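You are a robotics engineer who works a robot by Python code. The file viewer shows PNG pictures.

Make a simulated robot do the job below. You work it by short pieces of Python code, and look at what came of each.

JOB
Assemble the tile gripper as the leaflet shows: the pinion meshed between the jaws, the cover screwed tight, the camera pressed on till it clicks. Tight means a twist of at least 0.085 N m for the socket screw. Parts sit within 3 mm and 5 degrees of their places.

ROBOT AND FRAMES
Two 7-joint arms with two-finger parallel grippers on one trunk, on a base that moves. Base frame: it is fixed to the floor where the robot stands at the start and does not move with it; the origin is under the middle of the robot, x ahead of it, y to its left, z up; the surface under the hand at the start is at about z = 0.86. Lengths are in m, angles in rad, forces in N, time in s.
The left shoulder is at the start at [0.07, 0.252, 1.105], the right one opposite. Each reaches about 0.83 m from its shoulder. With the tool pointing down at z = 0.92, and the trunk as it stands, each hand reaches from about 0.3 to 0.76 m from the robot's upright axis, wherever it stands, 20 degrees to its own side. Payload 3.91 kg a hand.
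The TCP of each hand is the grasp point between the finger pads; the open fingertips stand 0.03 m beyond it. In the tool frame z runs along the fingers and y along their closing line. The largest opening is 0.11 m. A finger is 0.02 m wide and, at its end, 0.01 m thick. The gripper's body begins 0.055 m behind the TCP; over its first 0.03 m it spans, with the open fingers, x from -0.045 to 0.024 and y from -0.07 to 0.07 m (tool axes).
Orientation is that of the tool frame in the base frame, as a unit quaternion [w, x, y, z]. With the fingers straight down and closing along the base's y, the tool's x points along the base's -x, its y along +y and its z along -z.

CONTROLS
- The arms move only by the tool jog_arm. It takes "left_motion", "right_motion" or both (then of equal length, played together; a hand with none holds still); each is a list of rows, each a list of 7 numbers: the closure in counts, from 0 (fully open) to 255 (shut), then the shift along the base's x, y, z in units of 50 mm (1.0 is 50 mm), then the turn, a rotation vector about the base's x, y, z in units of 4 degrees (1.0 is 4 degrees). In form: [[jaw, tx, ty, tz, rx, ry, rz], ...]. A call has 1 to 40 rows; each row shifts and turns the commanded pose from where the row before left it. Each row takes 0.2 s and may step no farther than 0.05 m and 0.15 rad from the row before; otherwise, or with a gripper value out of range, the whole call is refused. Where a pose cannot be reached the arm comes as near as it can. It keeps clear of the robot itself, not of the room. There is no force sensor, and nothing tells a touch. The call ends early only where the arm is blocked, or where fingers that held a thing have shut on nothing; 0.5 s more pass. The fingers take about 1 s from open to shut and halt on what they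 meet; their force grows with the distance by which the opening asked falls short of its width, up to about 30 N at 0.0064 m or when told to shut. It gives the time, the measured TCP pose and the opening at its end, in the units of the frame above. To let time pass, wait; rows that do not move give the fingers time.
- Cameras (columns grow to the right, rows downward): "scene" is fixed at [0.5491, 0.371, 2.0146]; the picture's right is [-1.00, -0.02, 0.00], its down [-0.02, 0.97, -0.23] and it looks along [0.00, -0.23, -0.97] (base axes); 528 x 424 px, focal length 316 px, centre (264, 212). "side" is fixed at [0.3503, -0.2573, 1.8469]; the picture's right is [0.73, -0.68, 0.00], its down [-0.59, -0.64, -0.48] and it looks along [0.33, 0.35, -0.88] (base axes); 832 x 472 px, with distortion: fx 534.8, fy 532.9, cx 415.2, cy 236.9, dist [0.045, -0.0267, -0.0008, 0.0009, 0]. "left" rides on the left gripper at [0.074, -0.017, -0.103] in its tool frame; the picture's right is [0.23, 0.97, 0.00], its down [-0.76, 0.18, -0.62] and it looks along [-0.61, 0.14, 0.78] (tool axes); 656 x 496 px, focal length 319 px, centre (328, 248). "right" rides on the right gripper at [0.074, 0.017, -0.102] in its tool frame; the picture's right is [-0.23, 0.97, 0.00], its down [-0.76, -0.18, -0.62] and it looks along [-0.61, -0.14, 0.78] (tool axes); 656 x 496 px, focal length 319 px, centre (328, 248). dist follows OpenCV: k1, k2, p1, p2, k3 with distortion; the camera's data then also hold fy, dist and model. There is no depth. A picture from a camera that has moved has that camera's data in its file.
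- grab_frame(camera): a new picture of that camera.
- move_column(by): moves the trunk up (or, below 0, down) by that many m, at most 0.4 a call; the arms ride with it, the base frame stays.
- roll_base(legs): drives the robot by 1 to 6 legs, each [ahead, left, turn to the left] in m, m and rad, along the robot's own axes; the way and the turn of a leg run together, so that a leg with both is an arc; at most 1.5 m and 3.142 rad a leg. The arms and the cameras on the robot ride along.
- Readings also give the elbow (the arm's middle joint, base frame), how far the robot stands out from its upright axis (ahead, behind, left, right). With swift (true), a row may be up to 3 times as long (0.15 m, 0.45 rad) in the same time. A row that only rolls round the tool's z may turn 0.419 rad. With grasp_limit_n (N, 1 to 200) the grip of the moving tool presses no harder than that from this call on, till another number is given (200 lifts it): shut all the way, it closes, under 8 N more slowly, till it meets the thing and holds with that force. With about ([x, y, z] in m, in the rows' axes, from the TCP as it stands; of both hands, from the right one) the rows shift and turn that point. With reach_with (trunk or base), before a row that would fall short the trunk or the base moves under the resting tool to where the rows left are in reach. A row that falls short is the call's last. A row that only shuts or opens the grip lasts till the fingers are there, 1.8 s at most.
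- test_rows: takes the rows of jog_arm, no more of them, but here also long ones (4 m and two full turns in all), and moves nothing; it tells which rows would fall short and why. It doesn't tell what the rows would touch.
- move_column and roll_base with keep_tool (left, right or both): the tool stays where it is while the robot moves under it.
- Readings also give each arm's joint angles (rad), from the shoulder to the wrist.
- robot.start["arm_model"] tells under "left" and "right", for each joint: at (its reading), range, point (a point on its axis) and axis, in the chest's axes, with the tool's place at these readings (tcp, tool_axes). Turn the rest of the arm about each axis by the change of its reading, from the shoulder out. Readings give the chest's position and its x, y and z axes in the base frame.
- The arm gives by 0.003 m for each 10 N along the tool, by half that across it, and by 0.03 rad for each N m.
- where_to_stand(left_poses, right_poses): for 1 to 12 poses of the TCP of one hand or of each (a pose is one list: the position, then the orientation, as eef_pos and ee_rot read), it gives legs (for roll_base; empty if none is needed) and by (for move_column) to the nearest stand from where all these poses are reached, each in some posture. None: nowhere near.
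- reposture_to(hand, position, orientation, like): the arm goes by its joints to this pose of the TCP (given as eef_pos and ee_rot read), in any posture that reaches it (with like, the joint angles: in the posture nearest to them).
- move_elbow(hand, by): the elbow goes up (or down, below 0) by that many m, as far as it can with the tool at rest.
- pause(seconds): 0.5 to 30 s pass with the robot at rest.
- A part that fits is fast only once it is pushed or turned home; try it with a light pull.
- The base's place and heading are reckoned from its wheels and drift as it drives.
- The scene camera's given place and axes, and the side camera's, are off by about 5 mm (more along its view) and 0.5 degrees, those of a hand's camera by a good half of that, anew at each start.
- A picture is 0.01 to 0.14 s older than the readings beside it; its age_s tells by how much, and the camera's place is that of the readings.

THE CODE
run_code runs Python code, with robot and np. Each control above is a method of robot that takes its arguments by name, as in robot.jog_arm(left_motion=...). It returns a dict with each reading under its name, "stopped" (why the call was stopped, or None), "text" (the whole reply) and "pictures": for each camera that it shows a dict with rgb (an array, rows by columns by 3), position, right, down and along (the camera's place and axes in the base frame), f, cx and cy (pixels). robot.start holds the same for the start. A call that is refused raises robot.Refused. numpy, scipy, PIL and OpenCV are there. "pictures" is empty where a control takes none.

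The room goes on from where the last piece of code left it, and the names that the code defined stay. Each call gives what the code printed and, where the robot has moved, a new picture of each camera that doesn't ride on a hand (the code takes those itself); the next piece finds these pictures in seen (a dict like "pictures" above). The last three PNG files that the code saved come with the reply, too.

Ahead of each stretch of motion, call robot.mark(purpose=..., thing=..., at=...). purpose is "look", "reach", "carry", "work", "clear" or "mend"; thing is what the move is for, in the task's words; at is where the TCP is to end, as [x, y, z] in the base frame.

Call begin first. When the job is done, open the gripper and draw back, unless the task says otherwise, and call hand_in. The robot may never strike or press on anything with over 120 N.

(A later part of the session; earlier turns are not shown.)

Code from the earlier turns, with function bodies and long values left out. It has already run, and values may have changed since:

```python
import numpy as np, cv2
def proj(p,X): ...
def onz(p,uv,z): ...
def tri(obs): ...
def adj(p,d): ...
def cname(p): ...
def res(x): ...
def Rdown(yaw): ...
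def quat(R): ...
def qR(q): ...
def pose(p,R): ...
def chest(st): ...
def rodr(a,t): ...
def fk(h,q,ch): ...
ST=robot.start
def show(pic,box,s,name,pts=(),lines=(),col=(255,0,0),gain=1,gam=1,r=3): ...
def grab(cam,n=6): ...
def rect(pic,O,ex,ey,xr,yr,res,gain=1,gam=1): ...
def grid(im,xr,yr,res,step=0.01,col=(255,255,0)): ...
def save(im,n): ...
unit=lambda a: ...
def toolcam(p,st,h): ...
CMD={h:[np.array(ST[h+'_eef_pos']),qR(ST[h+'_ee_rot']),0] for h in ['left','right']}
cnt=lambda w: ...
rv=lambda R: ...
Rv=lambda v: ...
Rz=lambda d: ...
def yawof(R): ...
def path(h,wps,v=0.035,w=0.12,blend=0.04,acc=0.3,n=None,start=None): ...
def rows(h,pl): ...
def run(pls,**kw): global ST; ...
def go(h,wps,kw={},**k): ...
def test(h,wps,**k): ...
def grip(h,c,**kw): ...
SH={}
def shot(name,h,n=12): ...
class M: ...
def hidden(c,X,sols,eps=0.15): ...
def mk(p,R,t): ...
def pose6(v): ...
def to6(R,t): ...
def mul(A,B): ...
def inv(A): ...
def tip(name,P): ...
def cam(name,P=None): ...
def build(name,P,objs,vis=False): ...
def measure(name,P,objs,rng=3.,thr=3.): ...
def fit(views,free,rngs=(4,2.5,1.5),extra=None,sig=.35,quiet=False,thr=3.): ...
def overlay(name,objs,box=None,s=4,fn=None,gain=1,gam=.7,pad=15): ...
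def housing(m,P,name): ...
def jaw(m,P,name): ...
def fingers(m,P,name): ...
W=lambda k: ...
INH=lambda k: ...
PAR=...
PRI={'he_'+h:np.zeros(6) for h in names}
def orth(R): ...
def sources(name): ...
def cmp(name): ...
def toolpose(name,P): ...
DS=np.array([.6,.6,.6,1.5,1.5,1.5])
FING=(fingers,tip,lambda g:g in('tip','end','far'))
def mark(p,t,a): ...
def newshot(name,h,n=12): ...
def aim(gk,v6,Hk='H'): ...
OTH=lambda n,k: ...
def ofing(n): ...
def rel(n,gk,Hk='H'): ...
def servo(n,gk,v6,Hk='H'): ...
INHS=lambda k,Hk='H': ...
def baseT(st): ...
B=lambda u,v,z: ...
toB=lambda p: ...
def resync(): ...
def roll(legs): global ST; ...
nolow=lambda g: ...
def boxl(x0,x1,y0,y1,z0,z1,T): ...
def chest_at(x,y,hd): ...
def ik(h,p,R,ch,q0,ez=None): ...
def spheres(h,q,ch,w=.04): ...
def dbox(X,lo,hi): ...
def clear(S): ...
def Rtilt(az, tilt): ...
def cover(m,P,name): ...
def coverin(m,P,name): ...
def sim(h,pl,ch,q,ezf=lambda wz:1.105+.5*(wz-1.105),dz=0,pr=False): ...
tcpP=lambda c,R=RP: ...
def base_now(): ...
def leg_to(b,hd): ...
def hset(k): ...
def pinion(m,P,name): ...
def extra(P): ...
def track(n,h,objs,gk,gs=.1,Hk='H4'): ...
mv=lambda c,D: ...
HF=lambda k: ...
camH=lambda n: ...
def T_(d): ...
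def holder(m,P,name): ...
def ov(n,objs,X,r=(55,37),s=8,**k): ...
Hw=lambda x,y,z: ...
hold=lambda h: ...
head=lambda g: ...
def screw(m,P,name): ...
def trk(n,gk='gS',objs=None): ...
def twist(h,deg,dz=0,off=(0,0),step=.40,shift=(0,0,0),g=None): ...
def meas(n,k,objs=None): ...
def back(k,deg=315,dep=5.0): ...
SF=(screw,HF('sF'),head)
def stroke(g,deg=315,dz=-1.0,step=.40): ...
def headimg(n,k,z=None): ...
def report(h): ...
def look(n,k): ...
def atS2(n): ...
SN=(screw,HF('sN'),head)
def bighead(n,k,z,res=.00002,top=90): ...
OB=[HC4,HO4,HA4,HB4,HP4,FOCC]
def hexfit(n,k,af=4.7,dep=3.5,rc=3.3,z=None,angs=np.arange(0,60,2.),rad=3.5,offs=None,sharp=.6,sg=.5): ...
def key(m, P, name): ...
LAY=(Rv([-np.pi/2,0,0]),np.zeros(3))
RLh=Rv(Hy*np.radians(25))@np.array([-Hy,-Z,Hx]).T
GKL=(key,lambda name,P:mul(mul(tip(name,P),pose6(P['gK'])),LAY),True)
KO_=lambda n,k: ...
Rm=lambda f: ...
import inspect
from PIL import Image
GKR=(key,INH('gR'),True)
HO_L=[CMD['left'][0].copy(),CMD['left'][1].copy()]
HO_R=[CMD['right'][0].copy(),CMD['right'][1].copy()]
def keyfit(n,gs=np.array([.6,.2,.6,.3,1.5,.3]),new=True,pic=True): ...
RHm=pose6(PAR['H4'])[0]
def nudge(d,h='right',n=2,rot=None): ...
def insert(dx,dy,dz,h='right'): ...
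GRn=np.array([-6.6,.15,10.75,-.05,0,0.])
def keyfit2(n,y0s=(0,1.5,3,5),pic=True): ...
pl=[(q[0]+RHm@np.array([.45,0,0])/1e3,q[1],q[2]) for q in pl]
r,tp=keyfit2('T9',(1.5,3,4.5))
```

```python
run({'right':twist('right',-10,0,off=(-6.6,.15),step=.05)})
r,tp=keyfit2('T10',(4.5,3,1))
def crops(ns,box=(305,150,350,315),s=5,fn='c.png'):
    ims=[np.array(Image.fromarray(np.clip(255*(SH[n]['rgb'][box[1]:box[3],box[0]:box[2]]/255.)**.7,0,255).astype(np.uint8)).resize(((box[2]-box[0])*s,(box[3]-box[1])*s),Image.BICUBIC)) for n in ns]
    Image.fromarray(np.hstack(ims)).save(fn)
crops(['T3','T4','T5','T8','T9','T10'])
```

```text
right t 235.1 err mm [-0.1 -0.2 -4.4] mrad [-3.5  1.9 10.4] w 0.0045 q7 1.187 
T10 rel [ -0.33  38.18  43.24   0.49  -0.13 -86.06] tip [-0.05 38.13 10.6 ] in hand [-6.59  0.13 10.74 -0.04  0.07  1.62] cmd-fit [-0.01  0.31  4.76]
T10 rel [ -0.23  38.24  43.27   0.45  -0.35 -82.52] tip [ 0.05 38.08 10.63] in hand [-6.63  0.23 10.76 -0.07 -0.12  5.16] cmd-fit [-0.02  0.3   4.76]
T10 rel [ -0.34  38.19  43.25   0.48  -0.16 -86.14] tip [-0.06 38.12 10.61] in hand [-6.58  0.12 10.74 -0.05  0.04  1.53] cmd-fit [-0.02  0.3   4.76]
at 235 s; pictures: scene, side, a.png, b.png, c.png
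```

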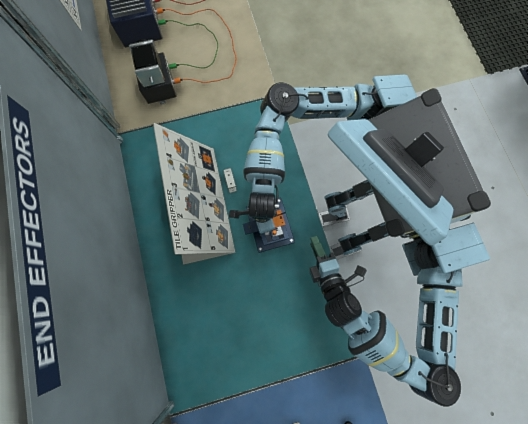

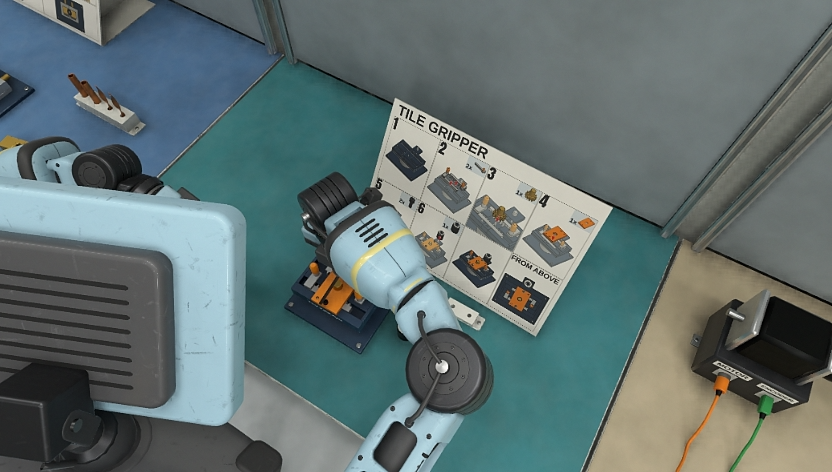

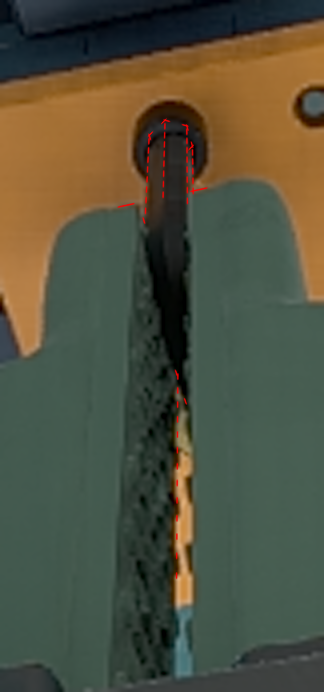

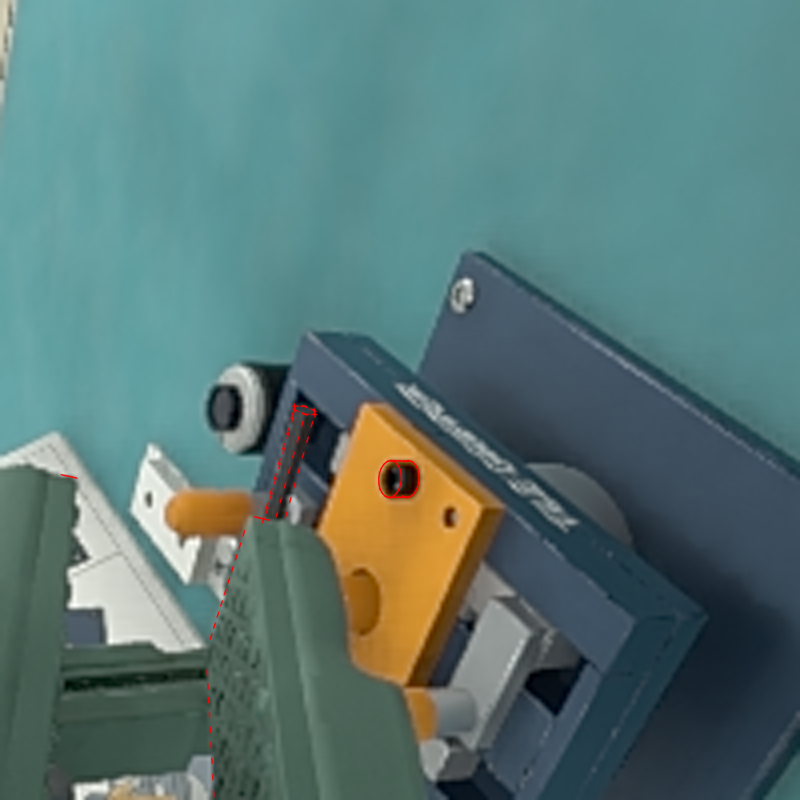

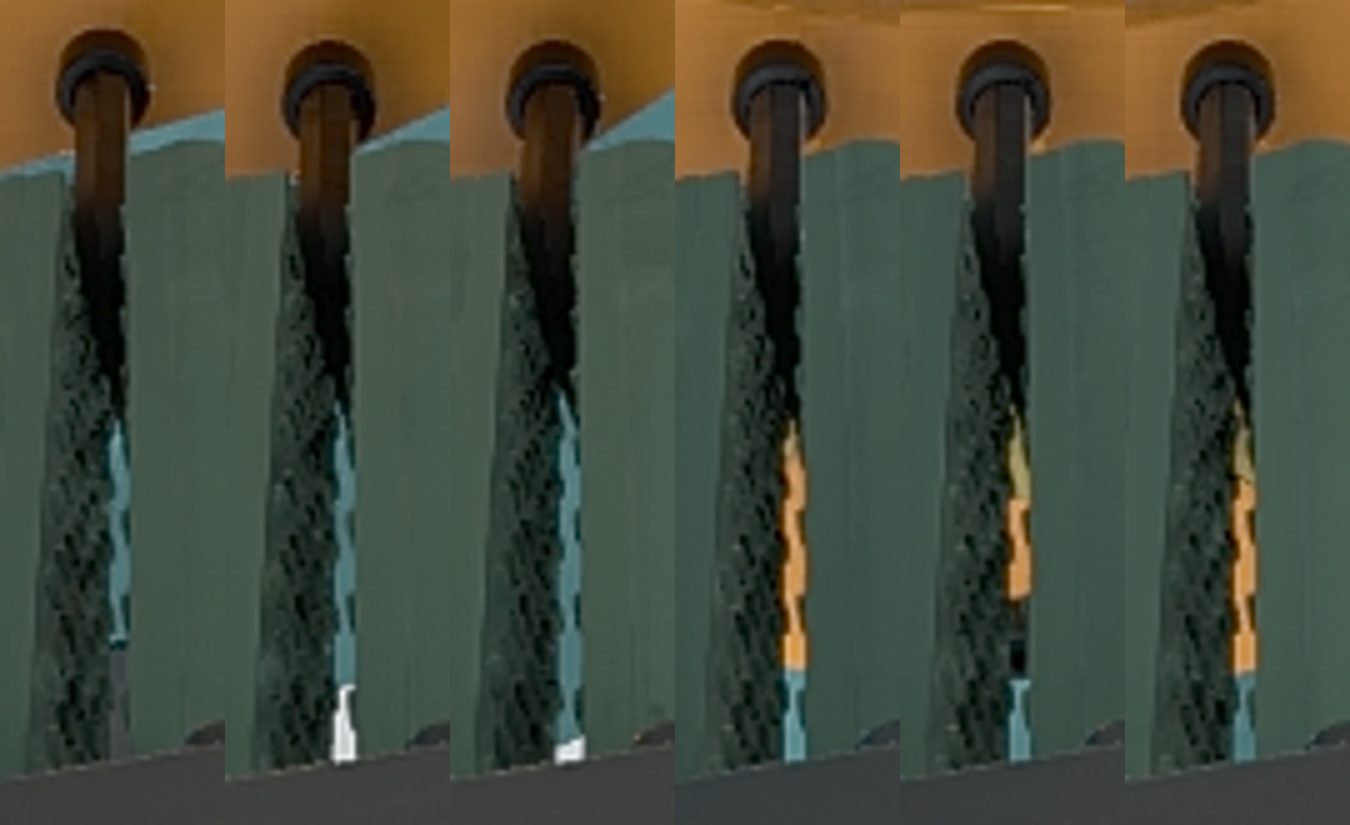

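```python
run({'right':twist('right',-10,0,off=(-6.6,.15),step=.05)})
r,tp=keyfit2('T11',(1,6,4.5,3))
crops(['T3','T4','T5','T9','T10','T11'])
```

```text
right t 236.2 err mm [-0.5 -1.2 -4.7] mrad [ 4.4  5.4 13.6] w 0.0046 q7 1.354 
T11 rel [ -0.13  38.27  43.17   0.14  -0.12 -97.19] tip [-0.07 38.19 10.53] in hand [-6.6   0.16 10.73 -0.05  0.12  0.3 ] cmd-fit [-0.19  0.58  4.8 ]
T11 rel [ -0.09  38.28  43.19   0.18  -0.31 -94.93] tip [ 0.   38.1  10.55] in hand [-6.61  0.21 10.75  0.01 -0.06  2.56] cmd-fit [-0.19  0.58  4.8 ]
T11 rel [ -0.12  38.26  43.2    0.2   -0.33 -94.94] tip [-0.02 38.06 10.56] in hand [-6.6   0.18 10.76  0.02 -0.09  2.54] cmd-fit [-0.18  0.59  4.8 ]
T11 rel [ -0.11  38.27  43.21   0.19  -0.36 -95.04] tip [-0.02 38.05 10.57] in hand [-6.6   0.19 10.76  0.02 -0.12  2.45] cmd-fit [-0.19  0.58  4.8 ]
at 236 s; pictures: scene, side, a.png, b.png, c.png
```

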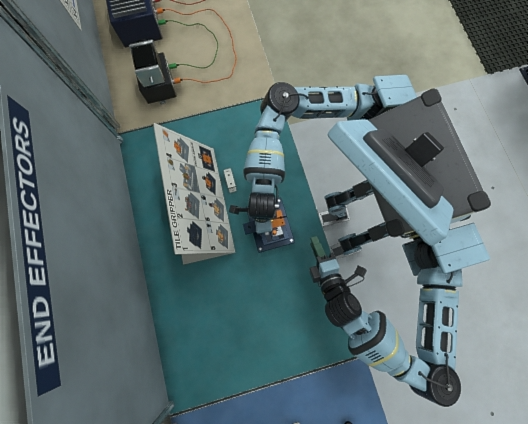

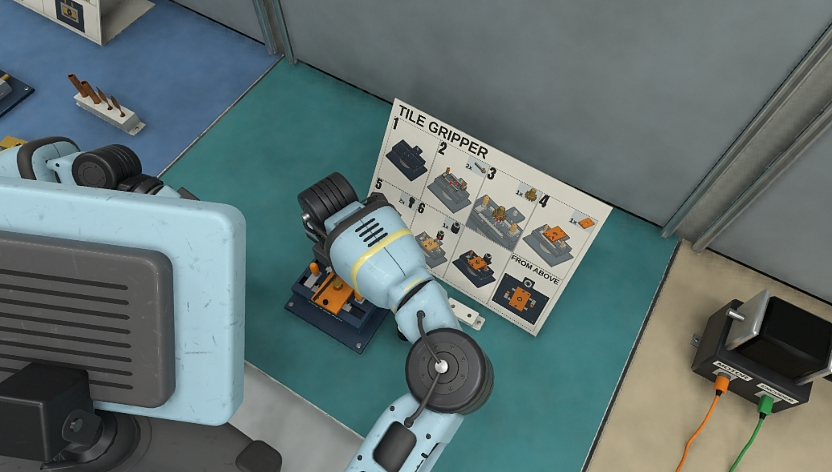

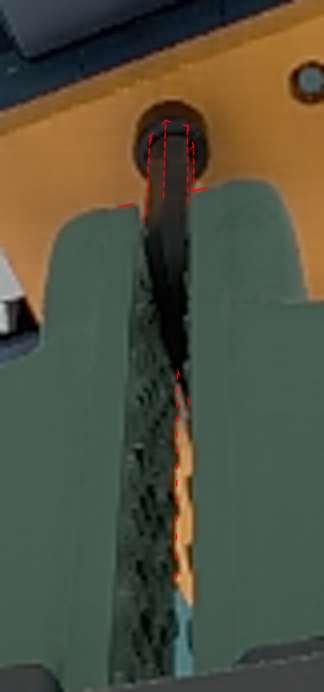

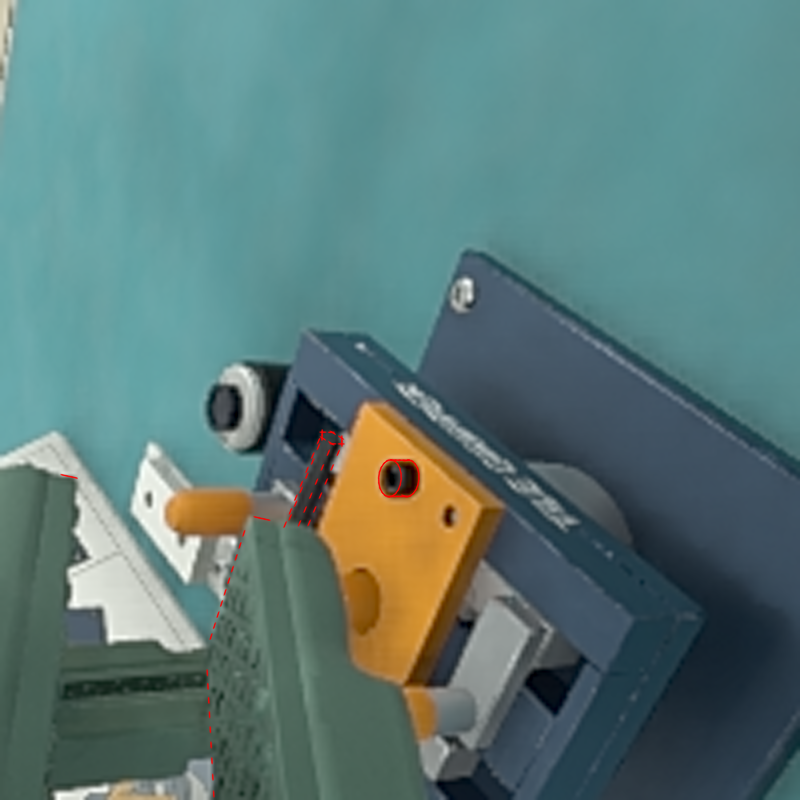

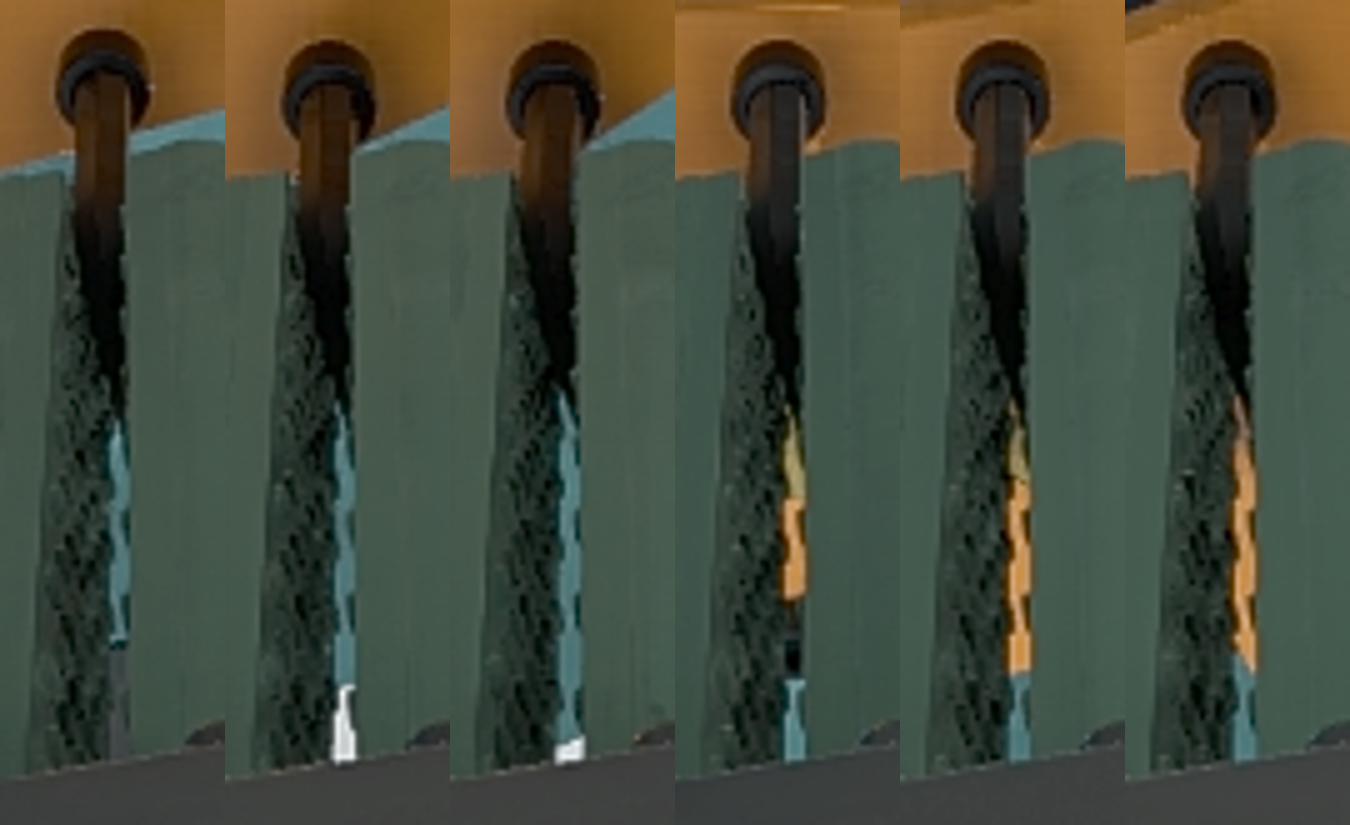

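```python
PAR['gR']=GRn.copy()
pl=twist('right',5,0.3,off=(-6.6,.15),step=.1);st=pl[-1]
pl2=path('right',[(st[0]+[0,0,.006],st[1]),(st[0]+[0,0,.04],st[1]),(HO_R[0],HO_R[1])],v=.022,w=.12,blend=.02,start=st)
plr=pl+pl2
pLp=HO_L[0]-RLh[:,2]*.012
pll=path('left',[(pLp,None)],v=.025)
print(len(plr),len(pll))
pll=[hold('left')]*(len(plr)+1-len(pll))+pll;plr=plr+[plr[-1]]
mark('carry','hex key back to the left hand',HO_R[0])
run({'left':pll,'right':plr})
newshot('U1','right');newshot('U1l','left')
KO=(key,OTH('U1','gR'),True);PRI['gR']=GRn.copy()
fit({'U1':OB+[GKR,FING,SN,SF,ofing('U1l')],'U1l':OB+[KO,FING,ofing('U1'),SN,SF]},{'d_U1':DS*[2,2,2,1,1,1],'d_U1l':DS*[2,2,2,1,1,1],'gR':np.array([.2,.2,.3,.2,.4,.6])})
g=to6(*mul(mul(inv(tip('U1l',PAR)),mul(tip('U1',PAR),pose6(PAR['gR']))),inv(LAY)));print('key in left tip',np.round(g,2),'was',np.round(PAR['gK'],2))
overlay('U1',[GKR,FING,ofing('U1l')],None,3,'a.png')
overlay('U1l',[KO,FING,ofing('U1')],None,3,'b.png')
```

```text
10 7
  left t 238.9 err mm [-0.9 -1.1  1.6] mrad [-1.5 -2.1 -2.8] w 0.0186 q7 1.03 
  right t 238.9 err mm [-1.3 -0.2 -4.5] mrad [-1.2  3.5  0.4] w 0.0045 q7 1.386 
U1 n 490 med|r| 0.30; U1l n 398 med|r| 0.28; 
   d_U1 [ 1.16  0.29 -0.41 -0.14 -0.12 -0.08] +- [0.11 0.11 0.1  0.84 0.95 0.67]
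   d_U1l [-0.19  1.59 -1.03  0.79  0.32  1.06] +- [0.22 0.17 0.2  0.93 1.1  1.03]
   gR [-6.4   0.17 10.57 -0.03  0.13  0.23] +- [0.14 0.08 0.17 0.17 0.14 0.31]

key in left tip [  64.35    2.01  -10.41   -0.03    0.3  -179.83] was [  64.09   -0.35    1.99   -0.23    0.29 -180.12]
at 239 s; pictures: scene, side, a.png, b.png
```

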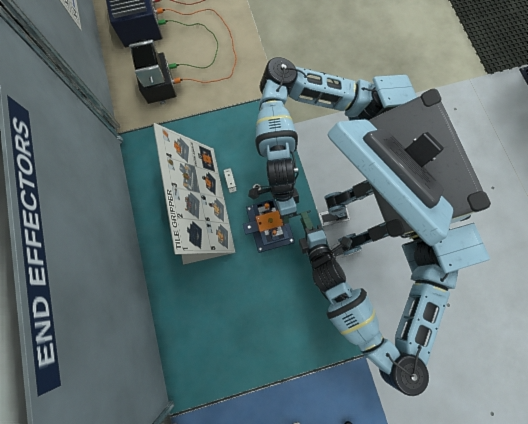

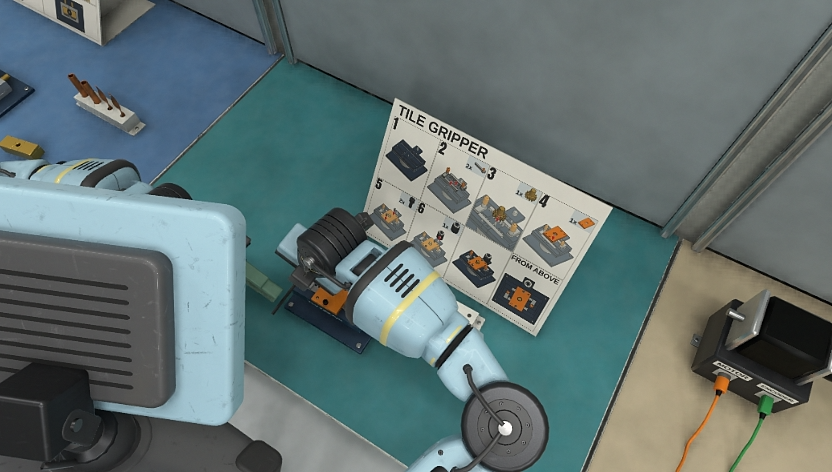

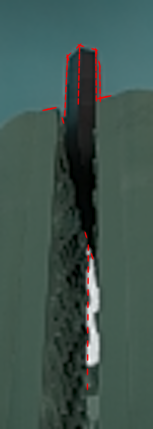

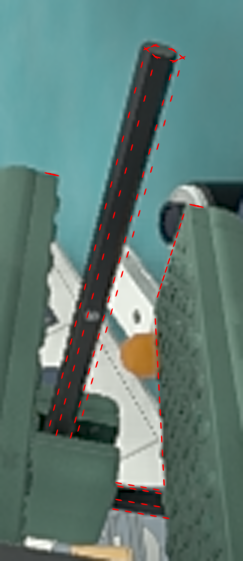

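```python
GK0=PAR['gK'].copy()
for dy in [-1.5,-.8,0]:
    PAR['gK']=np.array(g)+[0,dy,0,0,0,0];PRI['gK']=np.array(g)
    fit({'U1l':[GKL,FING,ofing('U1')]},{'gK':np.array([.4,1.5,.4,.2,.3,.7])},rngs=(2,1.5))
PAR['gK']=np.array(g)+[0,-.8,0,0,0,0]
fit({'U1l':[GKL,FING,ofing('U1')]},{'gK':np.array([.4,1.5,.4,.2,.3,.7])},rngs=(2,1.5))
overlay('U1l',[GKL,FING,ofing('U1')],None,5,'b.png')
```

```text
U1l n 125 med|r| 0.17; 
   gK [  64.09    1.07  -10.42   -0.04    0.5  -179.92] +- [0.19 0.11 0.26 0.2  0.25 0.1 ]

U1l n 125 med|r| 0.17; 
   gK [  64.09    1.08  -10.41   -0.04    0.5  -179.91] +- [0.19 0.11 0.26 0.2  0.25 0.1 ]

U1l n 128 med|r| 0.16; 
   gK [  64.08    1.08  -10.37   -0.04    0.52 -179.9 ] +- [0.19 0.11 0.26 0.2  0.25 0.1 ]

U1l n 125 med|r| 0.17; 
   gK [  64.09    1.08  -10.41   -0.04    0.5  -179.91] +- [0.19 0.11 0.26 0.2  0.25 0.1 ]
at 239 s; pictures: b.png
```

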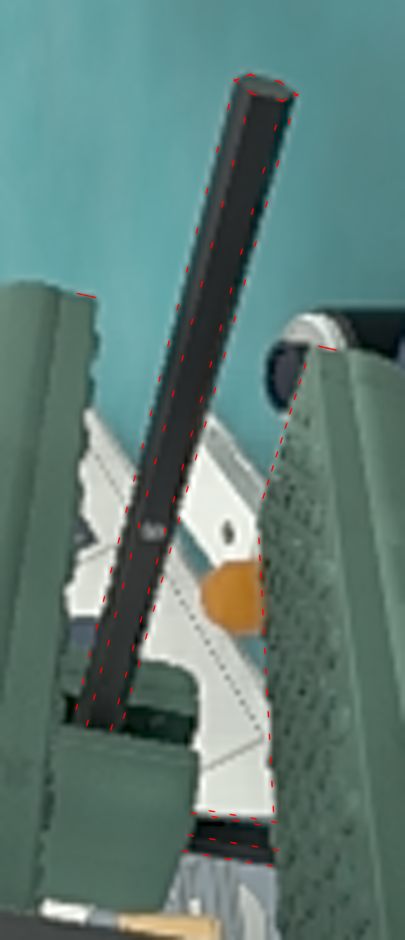

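```python
Rt=tip('U1l',PAR)[0]
pG=CMD['left'][0]+Rt@(PAR['gK'][:3]-np.array([64.1,-.25,2.7]))/1e3
mark('reach','hex key',pG)
go('left',[(pG,None,cnt(.013))],n=3)
newshot('U2l','left');newshot('U2','right')
PAR['gK']=np.array([64.1,-.25,2.7,0,.5,-180]);PRI['gK']=PAR['gK'].copy()
fit({'U2':OB+[GKR,FING,SN,SF,ofing('U2l')],'U2l':OB+[FING,ofing('U2'),SN,SF]},{'d_U2':DS*[2,2,2,1,1,1],'d_U2l':DS*[2,2,2,1,1,1]},quiet=True)
g=to6(*mul(mul(inv(tip('U2l',PAR)),mul(tip('U2',PAR),pose6(PAR['gR']))),inv(LAY)));print('key in left tip',np.round(g,2))
fit({'U2l':[GKL,FING,ofing('U2')]},{'gK':np.array([.6,1,1,.2,.3,.5])},rngs=(2.5,1.5))
overlay('U2l',[GKL,FING,ofing('U2')],None,5,'b.png')
```

```text
left t 239.7 err mm [ 0.4 -0.1  1.4] mrad [ 0.2 -1.8 -2.6] w 0.0134 q7 1.059 
key in left tip [  63.67    0.53    2.5    -0.01    0.28 -179.73]
U2l n 103 med|r| 0.20; 
   gK [  63.47   -0.26    2.4    -0.01    0.68 -179.92] +- [0.26 0.15 0.37 0.2  0.27 0.13]
at 240 s; pictures: scene, side, b.png
```

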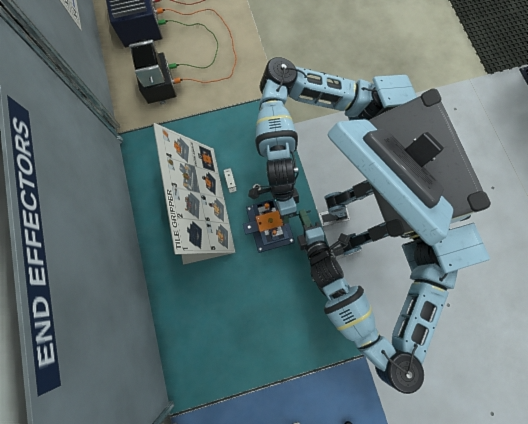

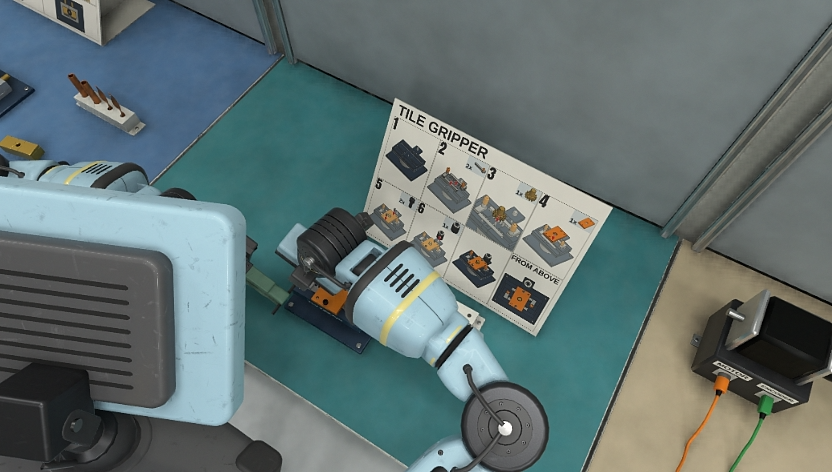

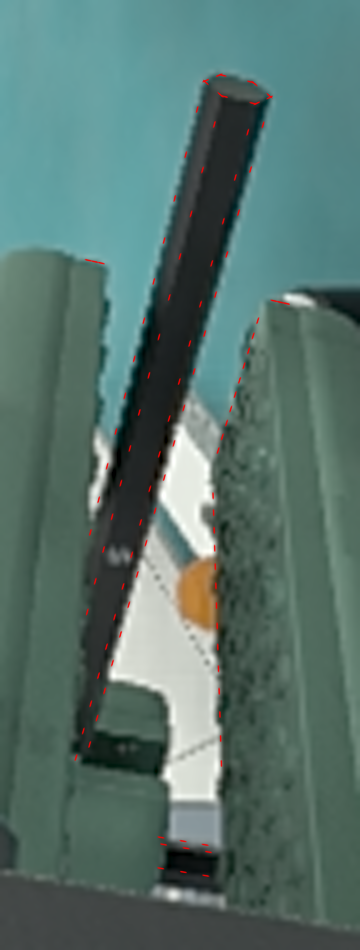

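```python
grip('left',255)
print(ST['left_gripper_width'],ST['right_gripper_width'])
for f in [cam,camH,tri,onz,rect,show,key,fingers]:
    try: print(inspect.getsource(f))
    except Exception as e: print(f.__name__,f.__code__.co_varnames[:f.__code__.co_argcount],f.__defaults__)
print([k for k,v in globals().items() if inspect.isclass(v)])
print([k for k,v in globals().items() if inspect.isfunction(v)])
print(list(SH.keys()))
```

```text
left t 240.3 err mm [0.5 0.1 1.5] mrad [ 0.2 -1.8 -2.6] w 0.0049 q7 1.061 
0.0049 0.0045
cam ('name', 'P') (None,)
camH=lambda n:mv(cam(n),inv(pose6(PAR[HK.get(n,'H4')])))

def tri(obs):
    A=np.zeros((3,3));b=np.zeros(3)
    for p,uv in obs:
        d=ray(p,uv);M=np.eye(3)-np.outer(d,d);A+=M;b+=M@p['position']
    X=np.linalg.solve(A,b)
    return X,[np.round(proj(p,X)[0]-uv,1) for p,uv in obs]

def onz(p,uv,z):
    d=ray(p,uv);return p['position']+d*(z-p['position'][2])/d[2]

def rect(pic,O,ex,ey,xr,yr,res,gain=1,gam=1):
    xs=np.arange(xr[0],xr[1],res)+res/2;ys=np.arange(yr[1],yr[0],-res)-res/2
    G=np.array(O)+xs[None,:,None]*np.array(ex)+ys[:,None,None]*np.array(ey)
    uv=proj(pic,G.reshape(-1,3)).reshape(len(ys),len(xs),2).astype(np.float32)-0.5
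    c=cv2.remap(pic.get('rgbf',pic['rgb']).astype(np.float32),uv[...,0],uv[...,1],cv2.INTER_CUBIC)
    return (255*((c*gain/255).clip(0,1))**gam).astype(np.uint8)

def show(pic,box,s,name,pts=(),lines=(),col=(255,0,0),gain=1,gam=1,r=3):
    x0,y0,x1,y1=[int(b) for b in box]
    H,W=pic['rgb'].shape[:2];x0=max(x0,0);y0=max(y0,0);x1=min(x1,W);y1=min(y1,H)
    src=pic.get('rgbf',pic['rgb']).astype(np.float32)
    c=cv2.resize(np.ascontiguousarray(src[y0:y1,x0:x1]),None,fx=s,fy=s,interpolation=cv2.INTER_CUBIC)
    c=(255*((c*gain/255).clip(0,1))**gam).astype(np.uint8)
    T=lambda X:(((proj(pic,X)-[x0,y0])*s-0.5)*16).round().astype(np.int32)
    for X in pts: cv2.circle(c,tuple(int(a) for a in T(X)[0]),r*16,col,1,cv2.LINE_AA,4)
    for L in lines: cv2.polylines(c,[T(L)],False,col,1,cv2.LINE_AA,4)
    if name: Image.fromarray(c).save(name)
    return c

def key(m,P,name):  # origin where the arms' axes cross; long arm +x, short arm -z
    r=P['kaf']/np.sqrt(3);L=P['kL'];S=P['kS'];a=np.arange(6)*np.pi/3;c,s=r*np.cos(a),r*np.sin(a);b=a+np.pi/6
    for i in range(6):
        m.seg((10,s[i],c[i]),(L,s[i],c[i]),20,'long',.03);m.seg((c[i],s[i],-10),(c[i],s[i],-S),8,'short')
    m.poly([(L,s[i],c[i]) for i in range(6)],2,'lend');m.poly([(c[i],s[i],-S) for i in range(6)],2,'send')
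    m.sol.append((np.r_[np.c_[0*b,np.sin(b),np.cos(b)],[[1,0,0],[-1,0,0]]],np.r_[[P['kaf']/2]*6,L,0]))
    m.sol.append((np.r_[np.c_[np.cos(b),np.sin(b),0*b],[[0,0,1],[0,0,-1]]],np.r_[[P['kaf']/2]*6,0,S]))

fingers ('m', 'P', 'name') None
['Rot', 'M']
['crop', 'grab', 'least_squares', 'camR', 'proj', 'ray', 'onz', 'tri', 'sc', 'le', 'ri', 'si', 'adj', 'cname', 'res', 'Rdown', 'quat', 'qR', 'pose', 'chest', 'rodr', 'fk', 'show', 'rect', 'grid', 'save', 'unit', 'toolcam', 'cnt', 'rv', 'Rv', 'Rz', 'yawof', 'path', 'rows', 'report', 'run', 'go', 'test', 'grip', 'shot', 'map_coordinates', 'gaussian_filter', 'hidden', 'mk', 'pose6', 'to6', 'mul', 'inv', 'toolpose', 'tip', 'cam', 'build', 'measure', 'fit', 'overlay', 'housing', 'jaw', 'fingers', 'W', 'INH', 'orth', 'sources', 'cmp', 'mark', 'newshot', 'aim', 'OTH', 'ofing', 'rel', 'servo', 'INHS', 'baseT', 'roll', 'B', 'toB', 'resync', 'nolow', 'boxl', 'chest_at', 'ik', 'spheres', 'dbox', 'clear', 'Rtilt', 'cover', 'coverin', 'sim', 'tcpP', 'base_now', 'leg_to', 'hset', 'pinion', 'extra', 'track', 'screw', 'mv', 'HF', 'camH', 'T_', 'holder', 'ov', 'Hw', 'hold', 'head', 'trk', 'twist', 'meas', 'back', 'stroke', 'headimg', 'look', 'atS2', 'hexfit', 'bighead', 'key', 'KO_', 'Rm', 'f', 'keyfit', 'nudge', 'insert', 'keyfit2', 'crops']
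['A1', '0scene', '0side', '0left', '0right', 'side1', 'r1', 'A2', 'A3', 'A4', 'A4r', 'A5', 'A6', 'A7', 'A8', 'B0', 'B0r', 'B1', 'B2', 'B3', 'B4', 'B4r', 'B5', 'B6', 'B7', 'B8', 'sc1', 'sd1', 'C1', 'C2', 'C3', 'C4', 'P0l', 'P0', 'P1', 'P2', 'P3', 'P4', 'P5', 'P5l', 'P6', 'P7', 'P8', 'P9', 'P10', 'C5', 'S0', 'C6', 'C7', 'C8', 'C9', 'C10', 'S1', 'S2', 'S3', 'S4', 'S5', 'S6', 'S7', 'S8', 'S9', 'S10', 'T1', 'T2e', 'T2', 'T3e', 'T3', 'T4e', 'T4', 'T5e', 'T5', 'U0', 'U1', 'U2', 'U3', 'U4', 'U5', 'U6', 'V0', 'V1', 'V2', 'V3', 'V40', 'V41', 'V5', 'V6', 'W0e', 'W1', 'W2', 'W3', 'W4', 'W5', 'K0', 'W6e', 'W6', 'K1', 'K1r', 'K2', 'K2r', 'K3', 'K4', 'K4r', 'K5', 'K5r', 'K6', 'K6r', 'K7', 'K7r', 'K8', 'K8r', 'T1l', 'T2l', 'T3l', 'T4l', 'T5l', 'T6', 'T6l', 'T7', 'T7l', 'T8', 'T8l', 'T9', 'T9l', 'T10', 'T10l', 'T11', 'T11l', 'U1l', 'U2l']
at 240 s; pictures: scene, side
```

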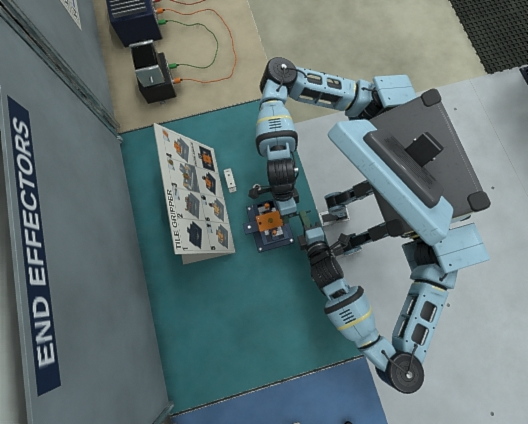

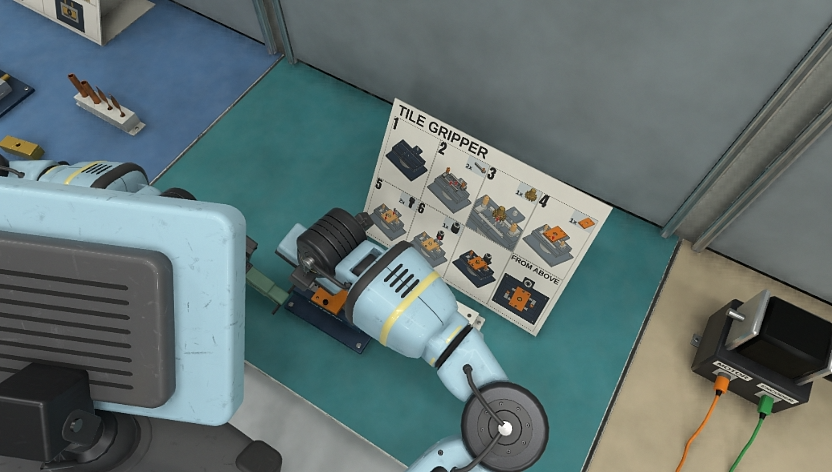

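```python
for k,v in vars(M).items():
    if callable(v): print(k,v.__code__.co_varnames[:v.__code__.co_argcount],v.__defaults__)
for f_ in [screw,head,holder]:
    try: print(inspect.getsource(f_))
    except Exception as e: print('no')
X=np.array([[.140,.012,-.048]])
def cropat(n,X,r=.034,size=300,gam=.55):
    c=camH(n);u=proj(c,X)[0];d=(X[0]-c['position'])@c['along'];hw=r*319/d
    if d<0 or not(hw*.6<u[0]<656-hw*.6 and hw*.6<u[1]<310): return None
    Mx=np.array([[2*hw/size,0,u[0]-hw-.5],[0,2*hw/size,u[1]-hw-.5]])
    im=cv2.warpAffine(SH[n].get('rgbf',SH[n]['rgb']).astype(np.float32),Mx,(size,size),flags=cv2.INTER_CUBIC|cv2.WARP_INVERSE_MAP)
    im=(255*(im/255).clip(0,1)**gam).astype(np.uint8);cv2.putText(im,'%s %d'%(n,d*1e3),(4,16),0,.55,(255,255,0),1);return im
ims=[]
for n in SH:
    if SH[n].get('h') in('left','right') and (n[0] in 'STUVWK' or n in('P6','P7','C6')):
        try: im=cropat(n,X)
        except Exception as e: im=None
        if im is not None: ims.append((n,im))
print([n for n,_ in ims])
sel=[im for n,im in ims if n in('P6','S4','S5','S1','T6','T9','T11','T6l','V1','V2','W1','W2','W3','U3','U4','U5')]
sel=sel[:16];sel+=[np.zeros_like(sel[0])]*(-len(sel)%4)
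Image.fromarray(np.vstack([np.hstack(sel[i:i+4]) for i in range(0,len(sel),4)])).save('a.png')
```

```text
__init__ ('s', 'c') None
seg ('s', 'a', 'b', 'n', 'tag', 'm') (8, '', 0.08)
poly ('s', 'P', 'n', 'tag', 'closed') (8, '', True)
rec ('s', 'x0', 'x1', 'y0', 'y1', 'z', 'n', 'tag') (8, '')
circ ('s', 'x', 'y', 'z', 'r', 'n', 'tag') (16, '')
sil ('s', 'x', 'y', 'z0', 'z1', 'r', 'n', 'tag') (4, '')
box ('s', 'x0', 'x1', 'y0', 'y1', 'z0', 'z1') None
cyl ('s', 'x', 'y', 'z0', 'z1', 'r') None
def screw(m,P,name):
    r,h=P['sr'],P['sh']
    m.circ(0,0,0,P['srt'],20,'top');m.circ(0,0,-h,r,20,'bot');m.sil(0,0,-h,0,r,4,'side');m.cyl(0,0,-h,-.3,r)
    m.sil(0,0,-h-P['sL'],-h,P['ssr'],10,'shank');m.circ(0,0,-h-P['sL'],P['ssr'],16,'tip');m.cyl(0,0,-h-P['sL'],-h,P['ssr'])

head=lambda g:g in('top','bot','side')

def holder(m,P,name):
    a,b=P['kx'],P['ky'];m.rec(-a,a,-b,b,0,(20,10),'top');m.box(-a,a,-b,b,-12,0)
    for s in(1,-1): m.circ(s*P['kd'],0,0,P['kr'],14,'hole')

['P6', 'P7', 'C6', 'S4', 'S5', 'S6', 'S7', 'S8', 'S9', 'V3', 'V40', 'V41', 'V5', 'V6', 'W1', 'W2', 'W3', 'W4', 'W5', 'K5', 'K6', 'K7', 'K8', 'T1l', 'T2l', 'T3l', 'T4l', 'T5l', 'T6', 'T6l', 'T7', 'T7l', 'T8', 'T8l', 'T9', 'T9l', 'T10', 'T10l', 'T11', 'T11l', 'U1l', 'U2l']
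at 240 s; pictures: a.png
```

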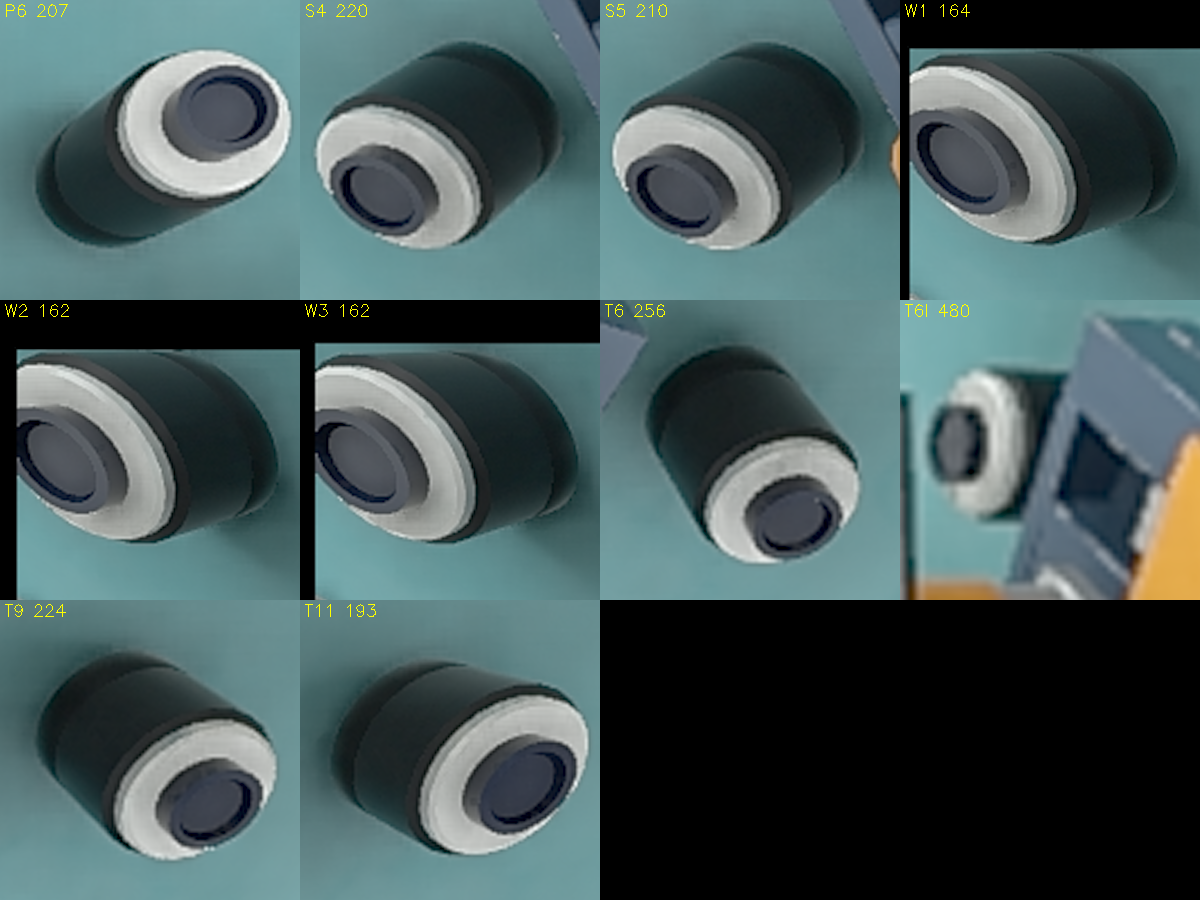

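```python
for k,v in dict(mr=16.5,mbr=16.,mh=34.,wr=14.8,wh=37.,lr=8.3,lh=42.).items(): PAR[k]=np.float64(v);PRI[k]=np.float64(v)
def campart(m,P,name):
    m.circ(0,0,0,P['mbr'],28,'bot');m.sil(0,0,9,P['mh']-3,P['mr'],12,'side');m.cyl(0,0,0.3,P['mh']-1.2,P['mr']-.3)
    m.circ(0,0,P['mh'],P['wr'],28,'ring0');m.cyl(0,0,P['mh']-2,P['wh']-.7,P['wr']-.1)
    m.circ(0,0,P['wh'],P['lr'],24,'lens0');m.circ(0,0,P['lh'],P['lr'],24,'lens1');m.cyl(0,0,P['wh']-1,P['lh']-.2,P['lr']-.1)
PAR['M']=np.array([140,12,-68.8,0,0,0.]);PRI['M']=PAR['M'].copy()
MT=(campart,HF('M'),True)
vs=['P6','S4','T6','T9','T11','W1']
pts={'P6':(227,108),'S4':(375,195),'T6':(197,522),'T9':(218,805),'T11':(225,787)}
def uncrop(n,xy,r=.034,size=300):
    c=camH(n);u=proj(c,X)[0];d=(X[0]-c['position'])@c['along'];hw=r*319/d
    return u-hw+(np.array(xy)%300)*2*hw/size
pts['T6']=(797,522);pts['T11']=(527,787)
Xl,e=tri([(camH(n),uncrop(n,p)) for n,p in pts.items()]);print(Xl*1e3,e)
PAR['M'][:2]=Xl[:2]*1e3;PRI['M']=PAR['M'].copy();d=Xl[2]*1e3+68.8-42
for k in('mh','wh','lh'): PAR[k]+=d;PRI[k]+=d
for it in range(2): fit({n:[MT] for n in vs},{'M':np.array([2,2,1e-3,1e-3,1e-3,1e-3]),'mr':2,'mbr':2,'mh':2,'wr':2,'wh':2,'lr':2,'lh':2},quiet=it==0)
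ims=[overlay(n,[MT],None,4,None,gam=.55) for n in vs]
ims=[cv2.resize(np.array(i),(400,400)) for i in ims]
Image.fromarray(np.vstack([np.hstack(ims[:3]),np.hstack(ims[3:])])).save('a.png')
Xs=np.array([[0,.078,-.009]])
ims=[]
for n in SH:
    if SH[n].get('h') in('left','right') and (n[0] in 'STUVWK' or n in('P6','P7','P8','C6','C7','C8')):
        try: im=cropat(n,Xs,r=.014,gam=.7)
        except Exception as e: im=None
        if im is not None: ims.append((n,im))
print([n for n,_ in ims])
sel=[im for n,im in ims][::max(1,len(ims)//16)][:16];sel+=[np.zeros_like(sel[0])]*(-len(sel)%4)
Image.fromarray(np.vstack([np.hstack(sel[i:i+4]) for i in range(0,len(sel),4)])).save('b.png')
```

```text
[140.7629  10.9685 -21.3258] [array([0.1, 0.5]), array([0.8, 0.3]), array([0.3, 0.4]), array([-0.6,  0.7]), array([ 0.5, -1.3])]
P6 n 90 med|r| 0.10; S4 n 91 med|r| 0.20; T6 n 90 med|r| 0.21; T9 n 91 med|r| 0.16; T11 n 90 med|r| 0.43; W1 n 73 med|r| 0.25; 
   M [139.82  10.89 -68.8   -0.    -0.    -0.  ] +- [0.04 0.03 0.   0.   0.   0.  ]
   mr 16.75 +- [0.04];   mbr 16.21 +- [0.06];   mh 39.01 +- [0.15];   wr 15.09 +- [0.06];   wh 43.01 +- [0.11];   lr 8.86 +- [0.03];   lh 48.83 +- [0.08];
['P6', 'P7', 'P8', 'C6', 'C7', 'C8', 'S4', 'S5', 'S6', 'S7', 'S8', 'S9', 'S10', 'T2e', 'T3e', 'T4e', 'T5e', 'U0', 'U3', 'U4', 'U5', 'U6', 'V3', 'V40', 'V41', 'V5', 'V6', 'W0e', 'W1', 'W2', 'W3', 'W4', 'W5', 'W6e', 'W6', 'T1l', 'T2l', 'T3l', 'T4l', 'T5l', 'T6', 'T6l', 'T7', 'T7l', 'T8', 'T8l', 'T9', 'T9l', 'T10', 'T10l', 'T11', 'T11l']
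at 240 s; pictures: a.png, b.png
```

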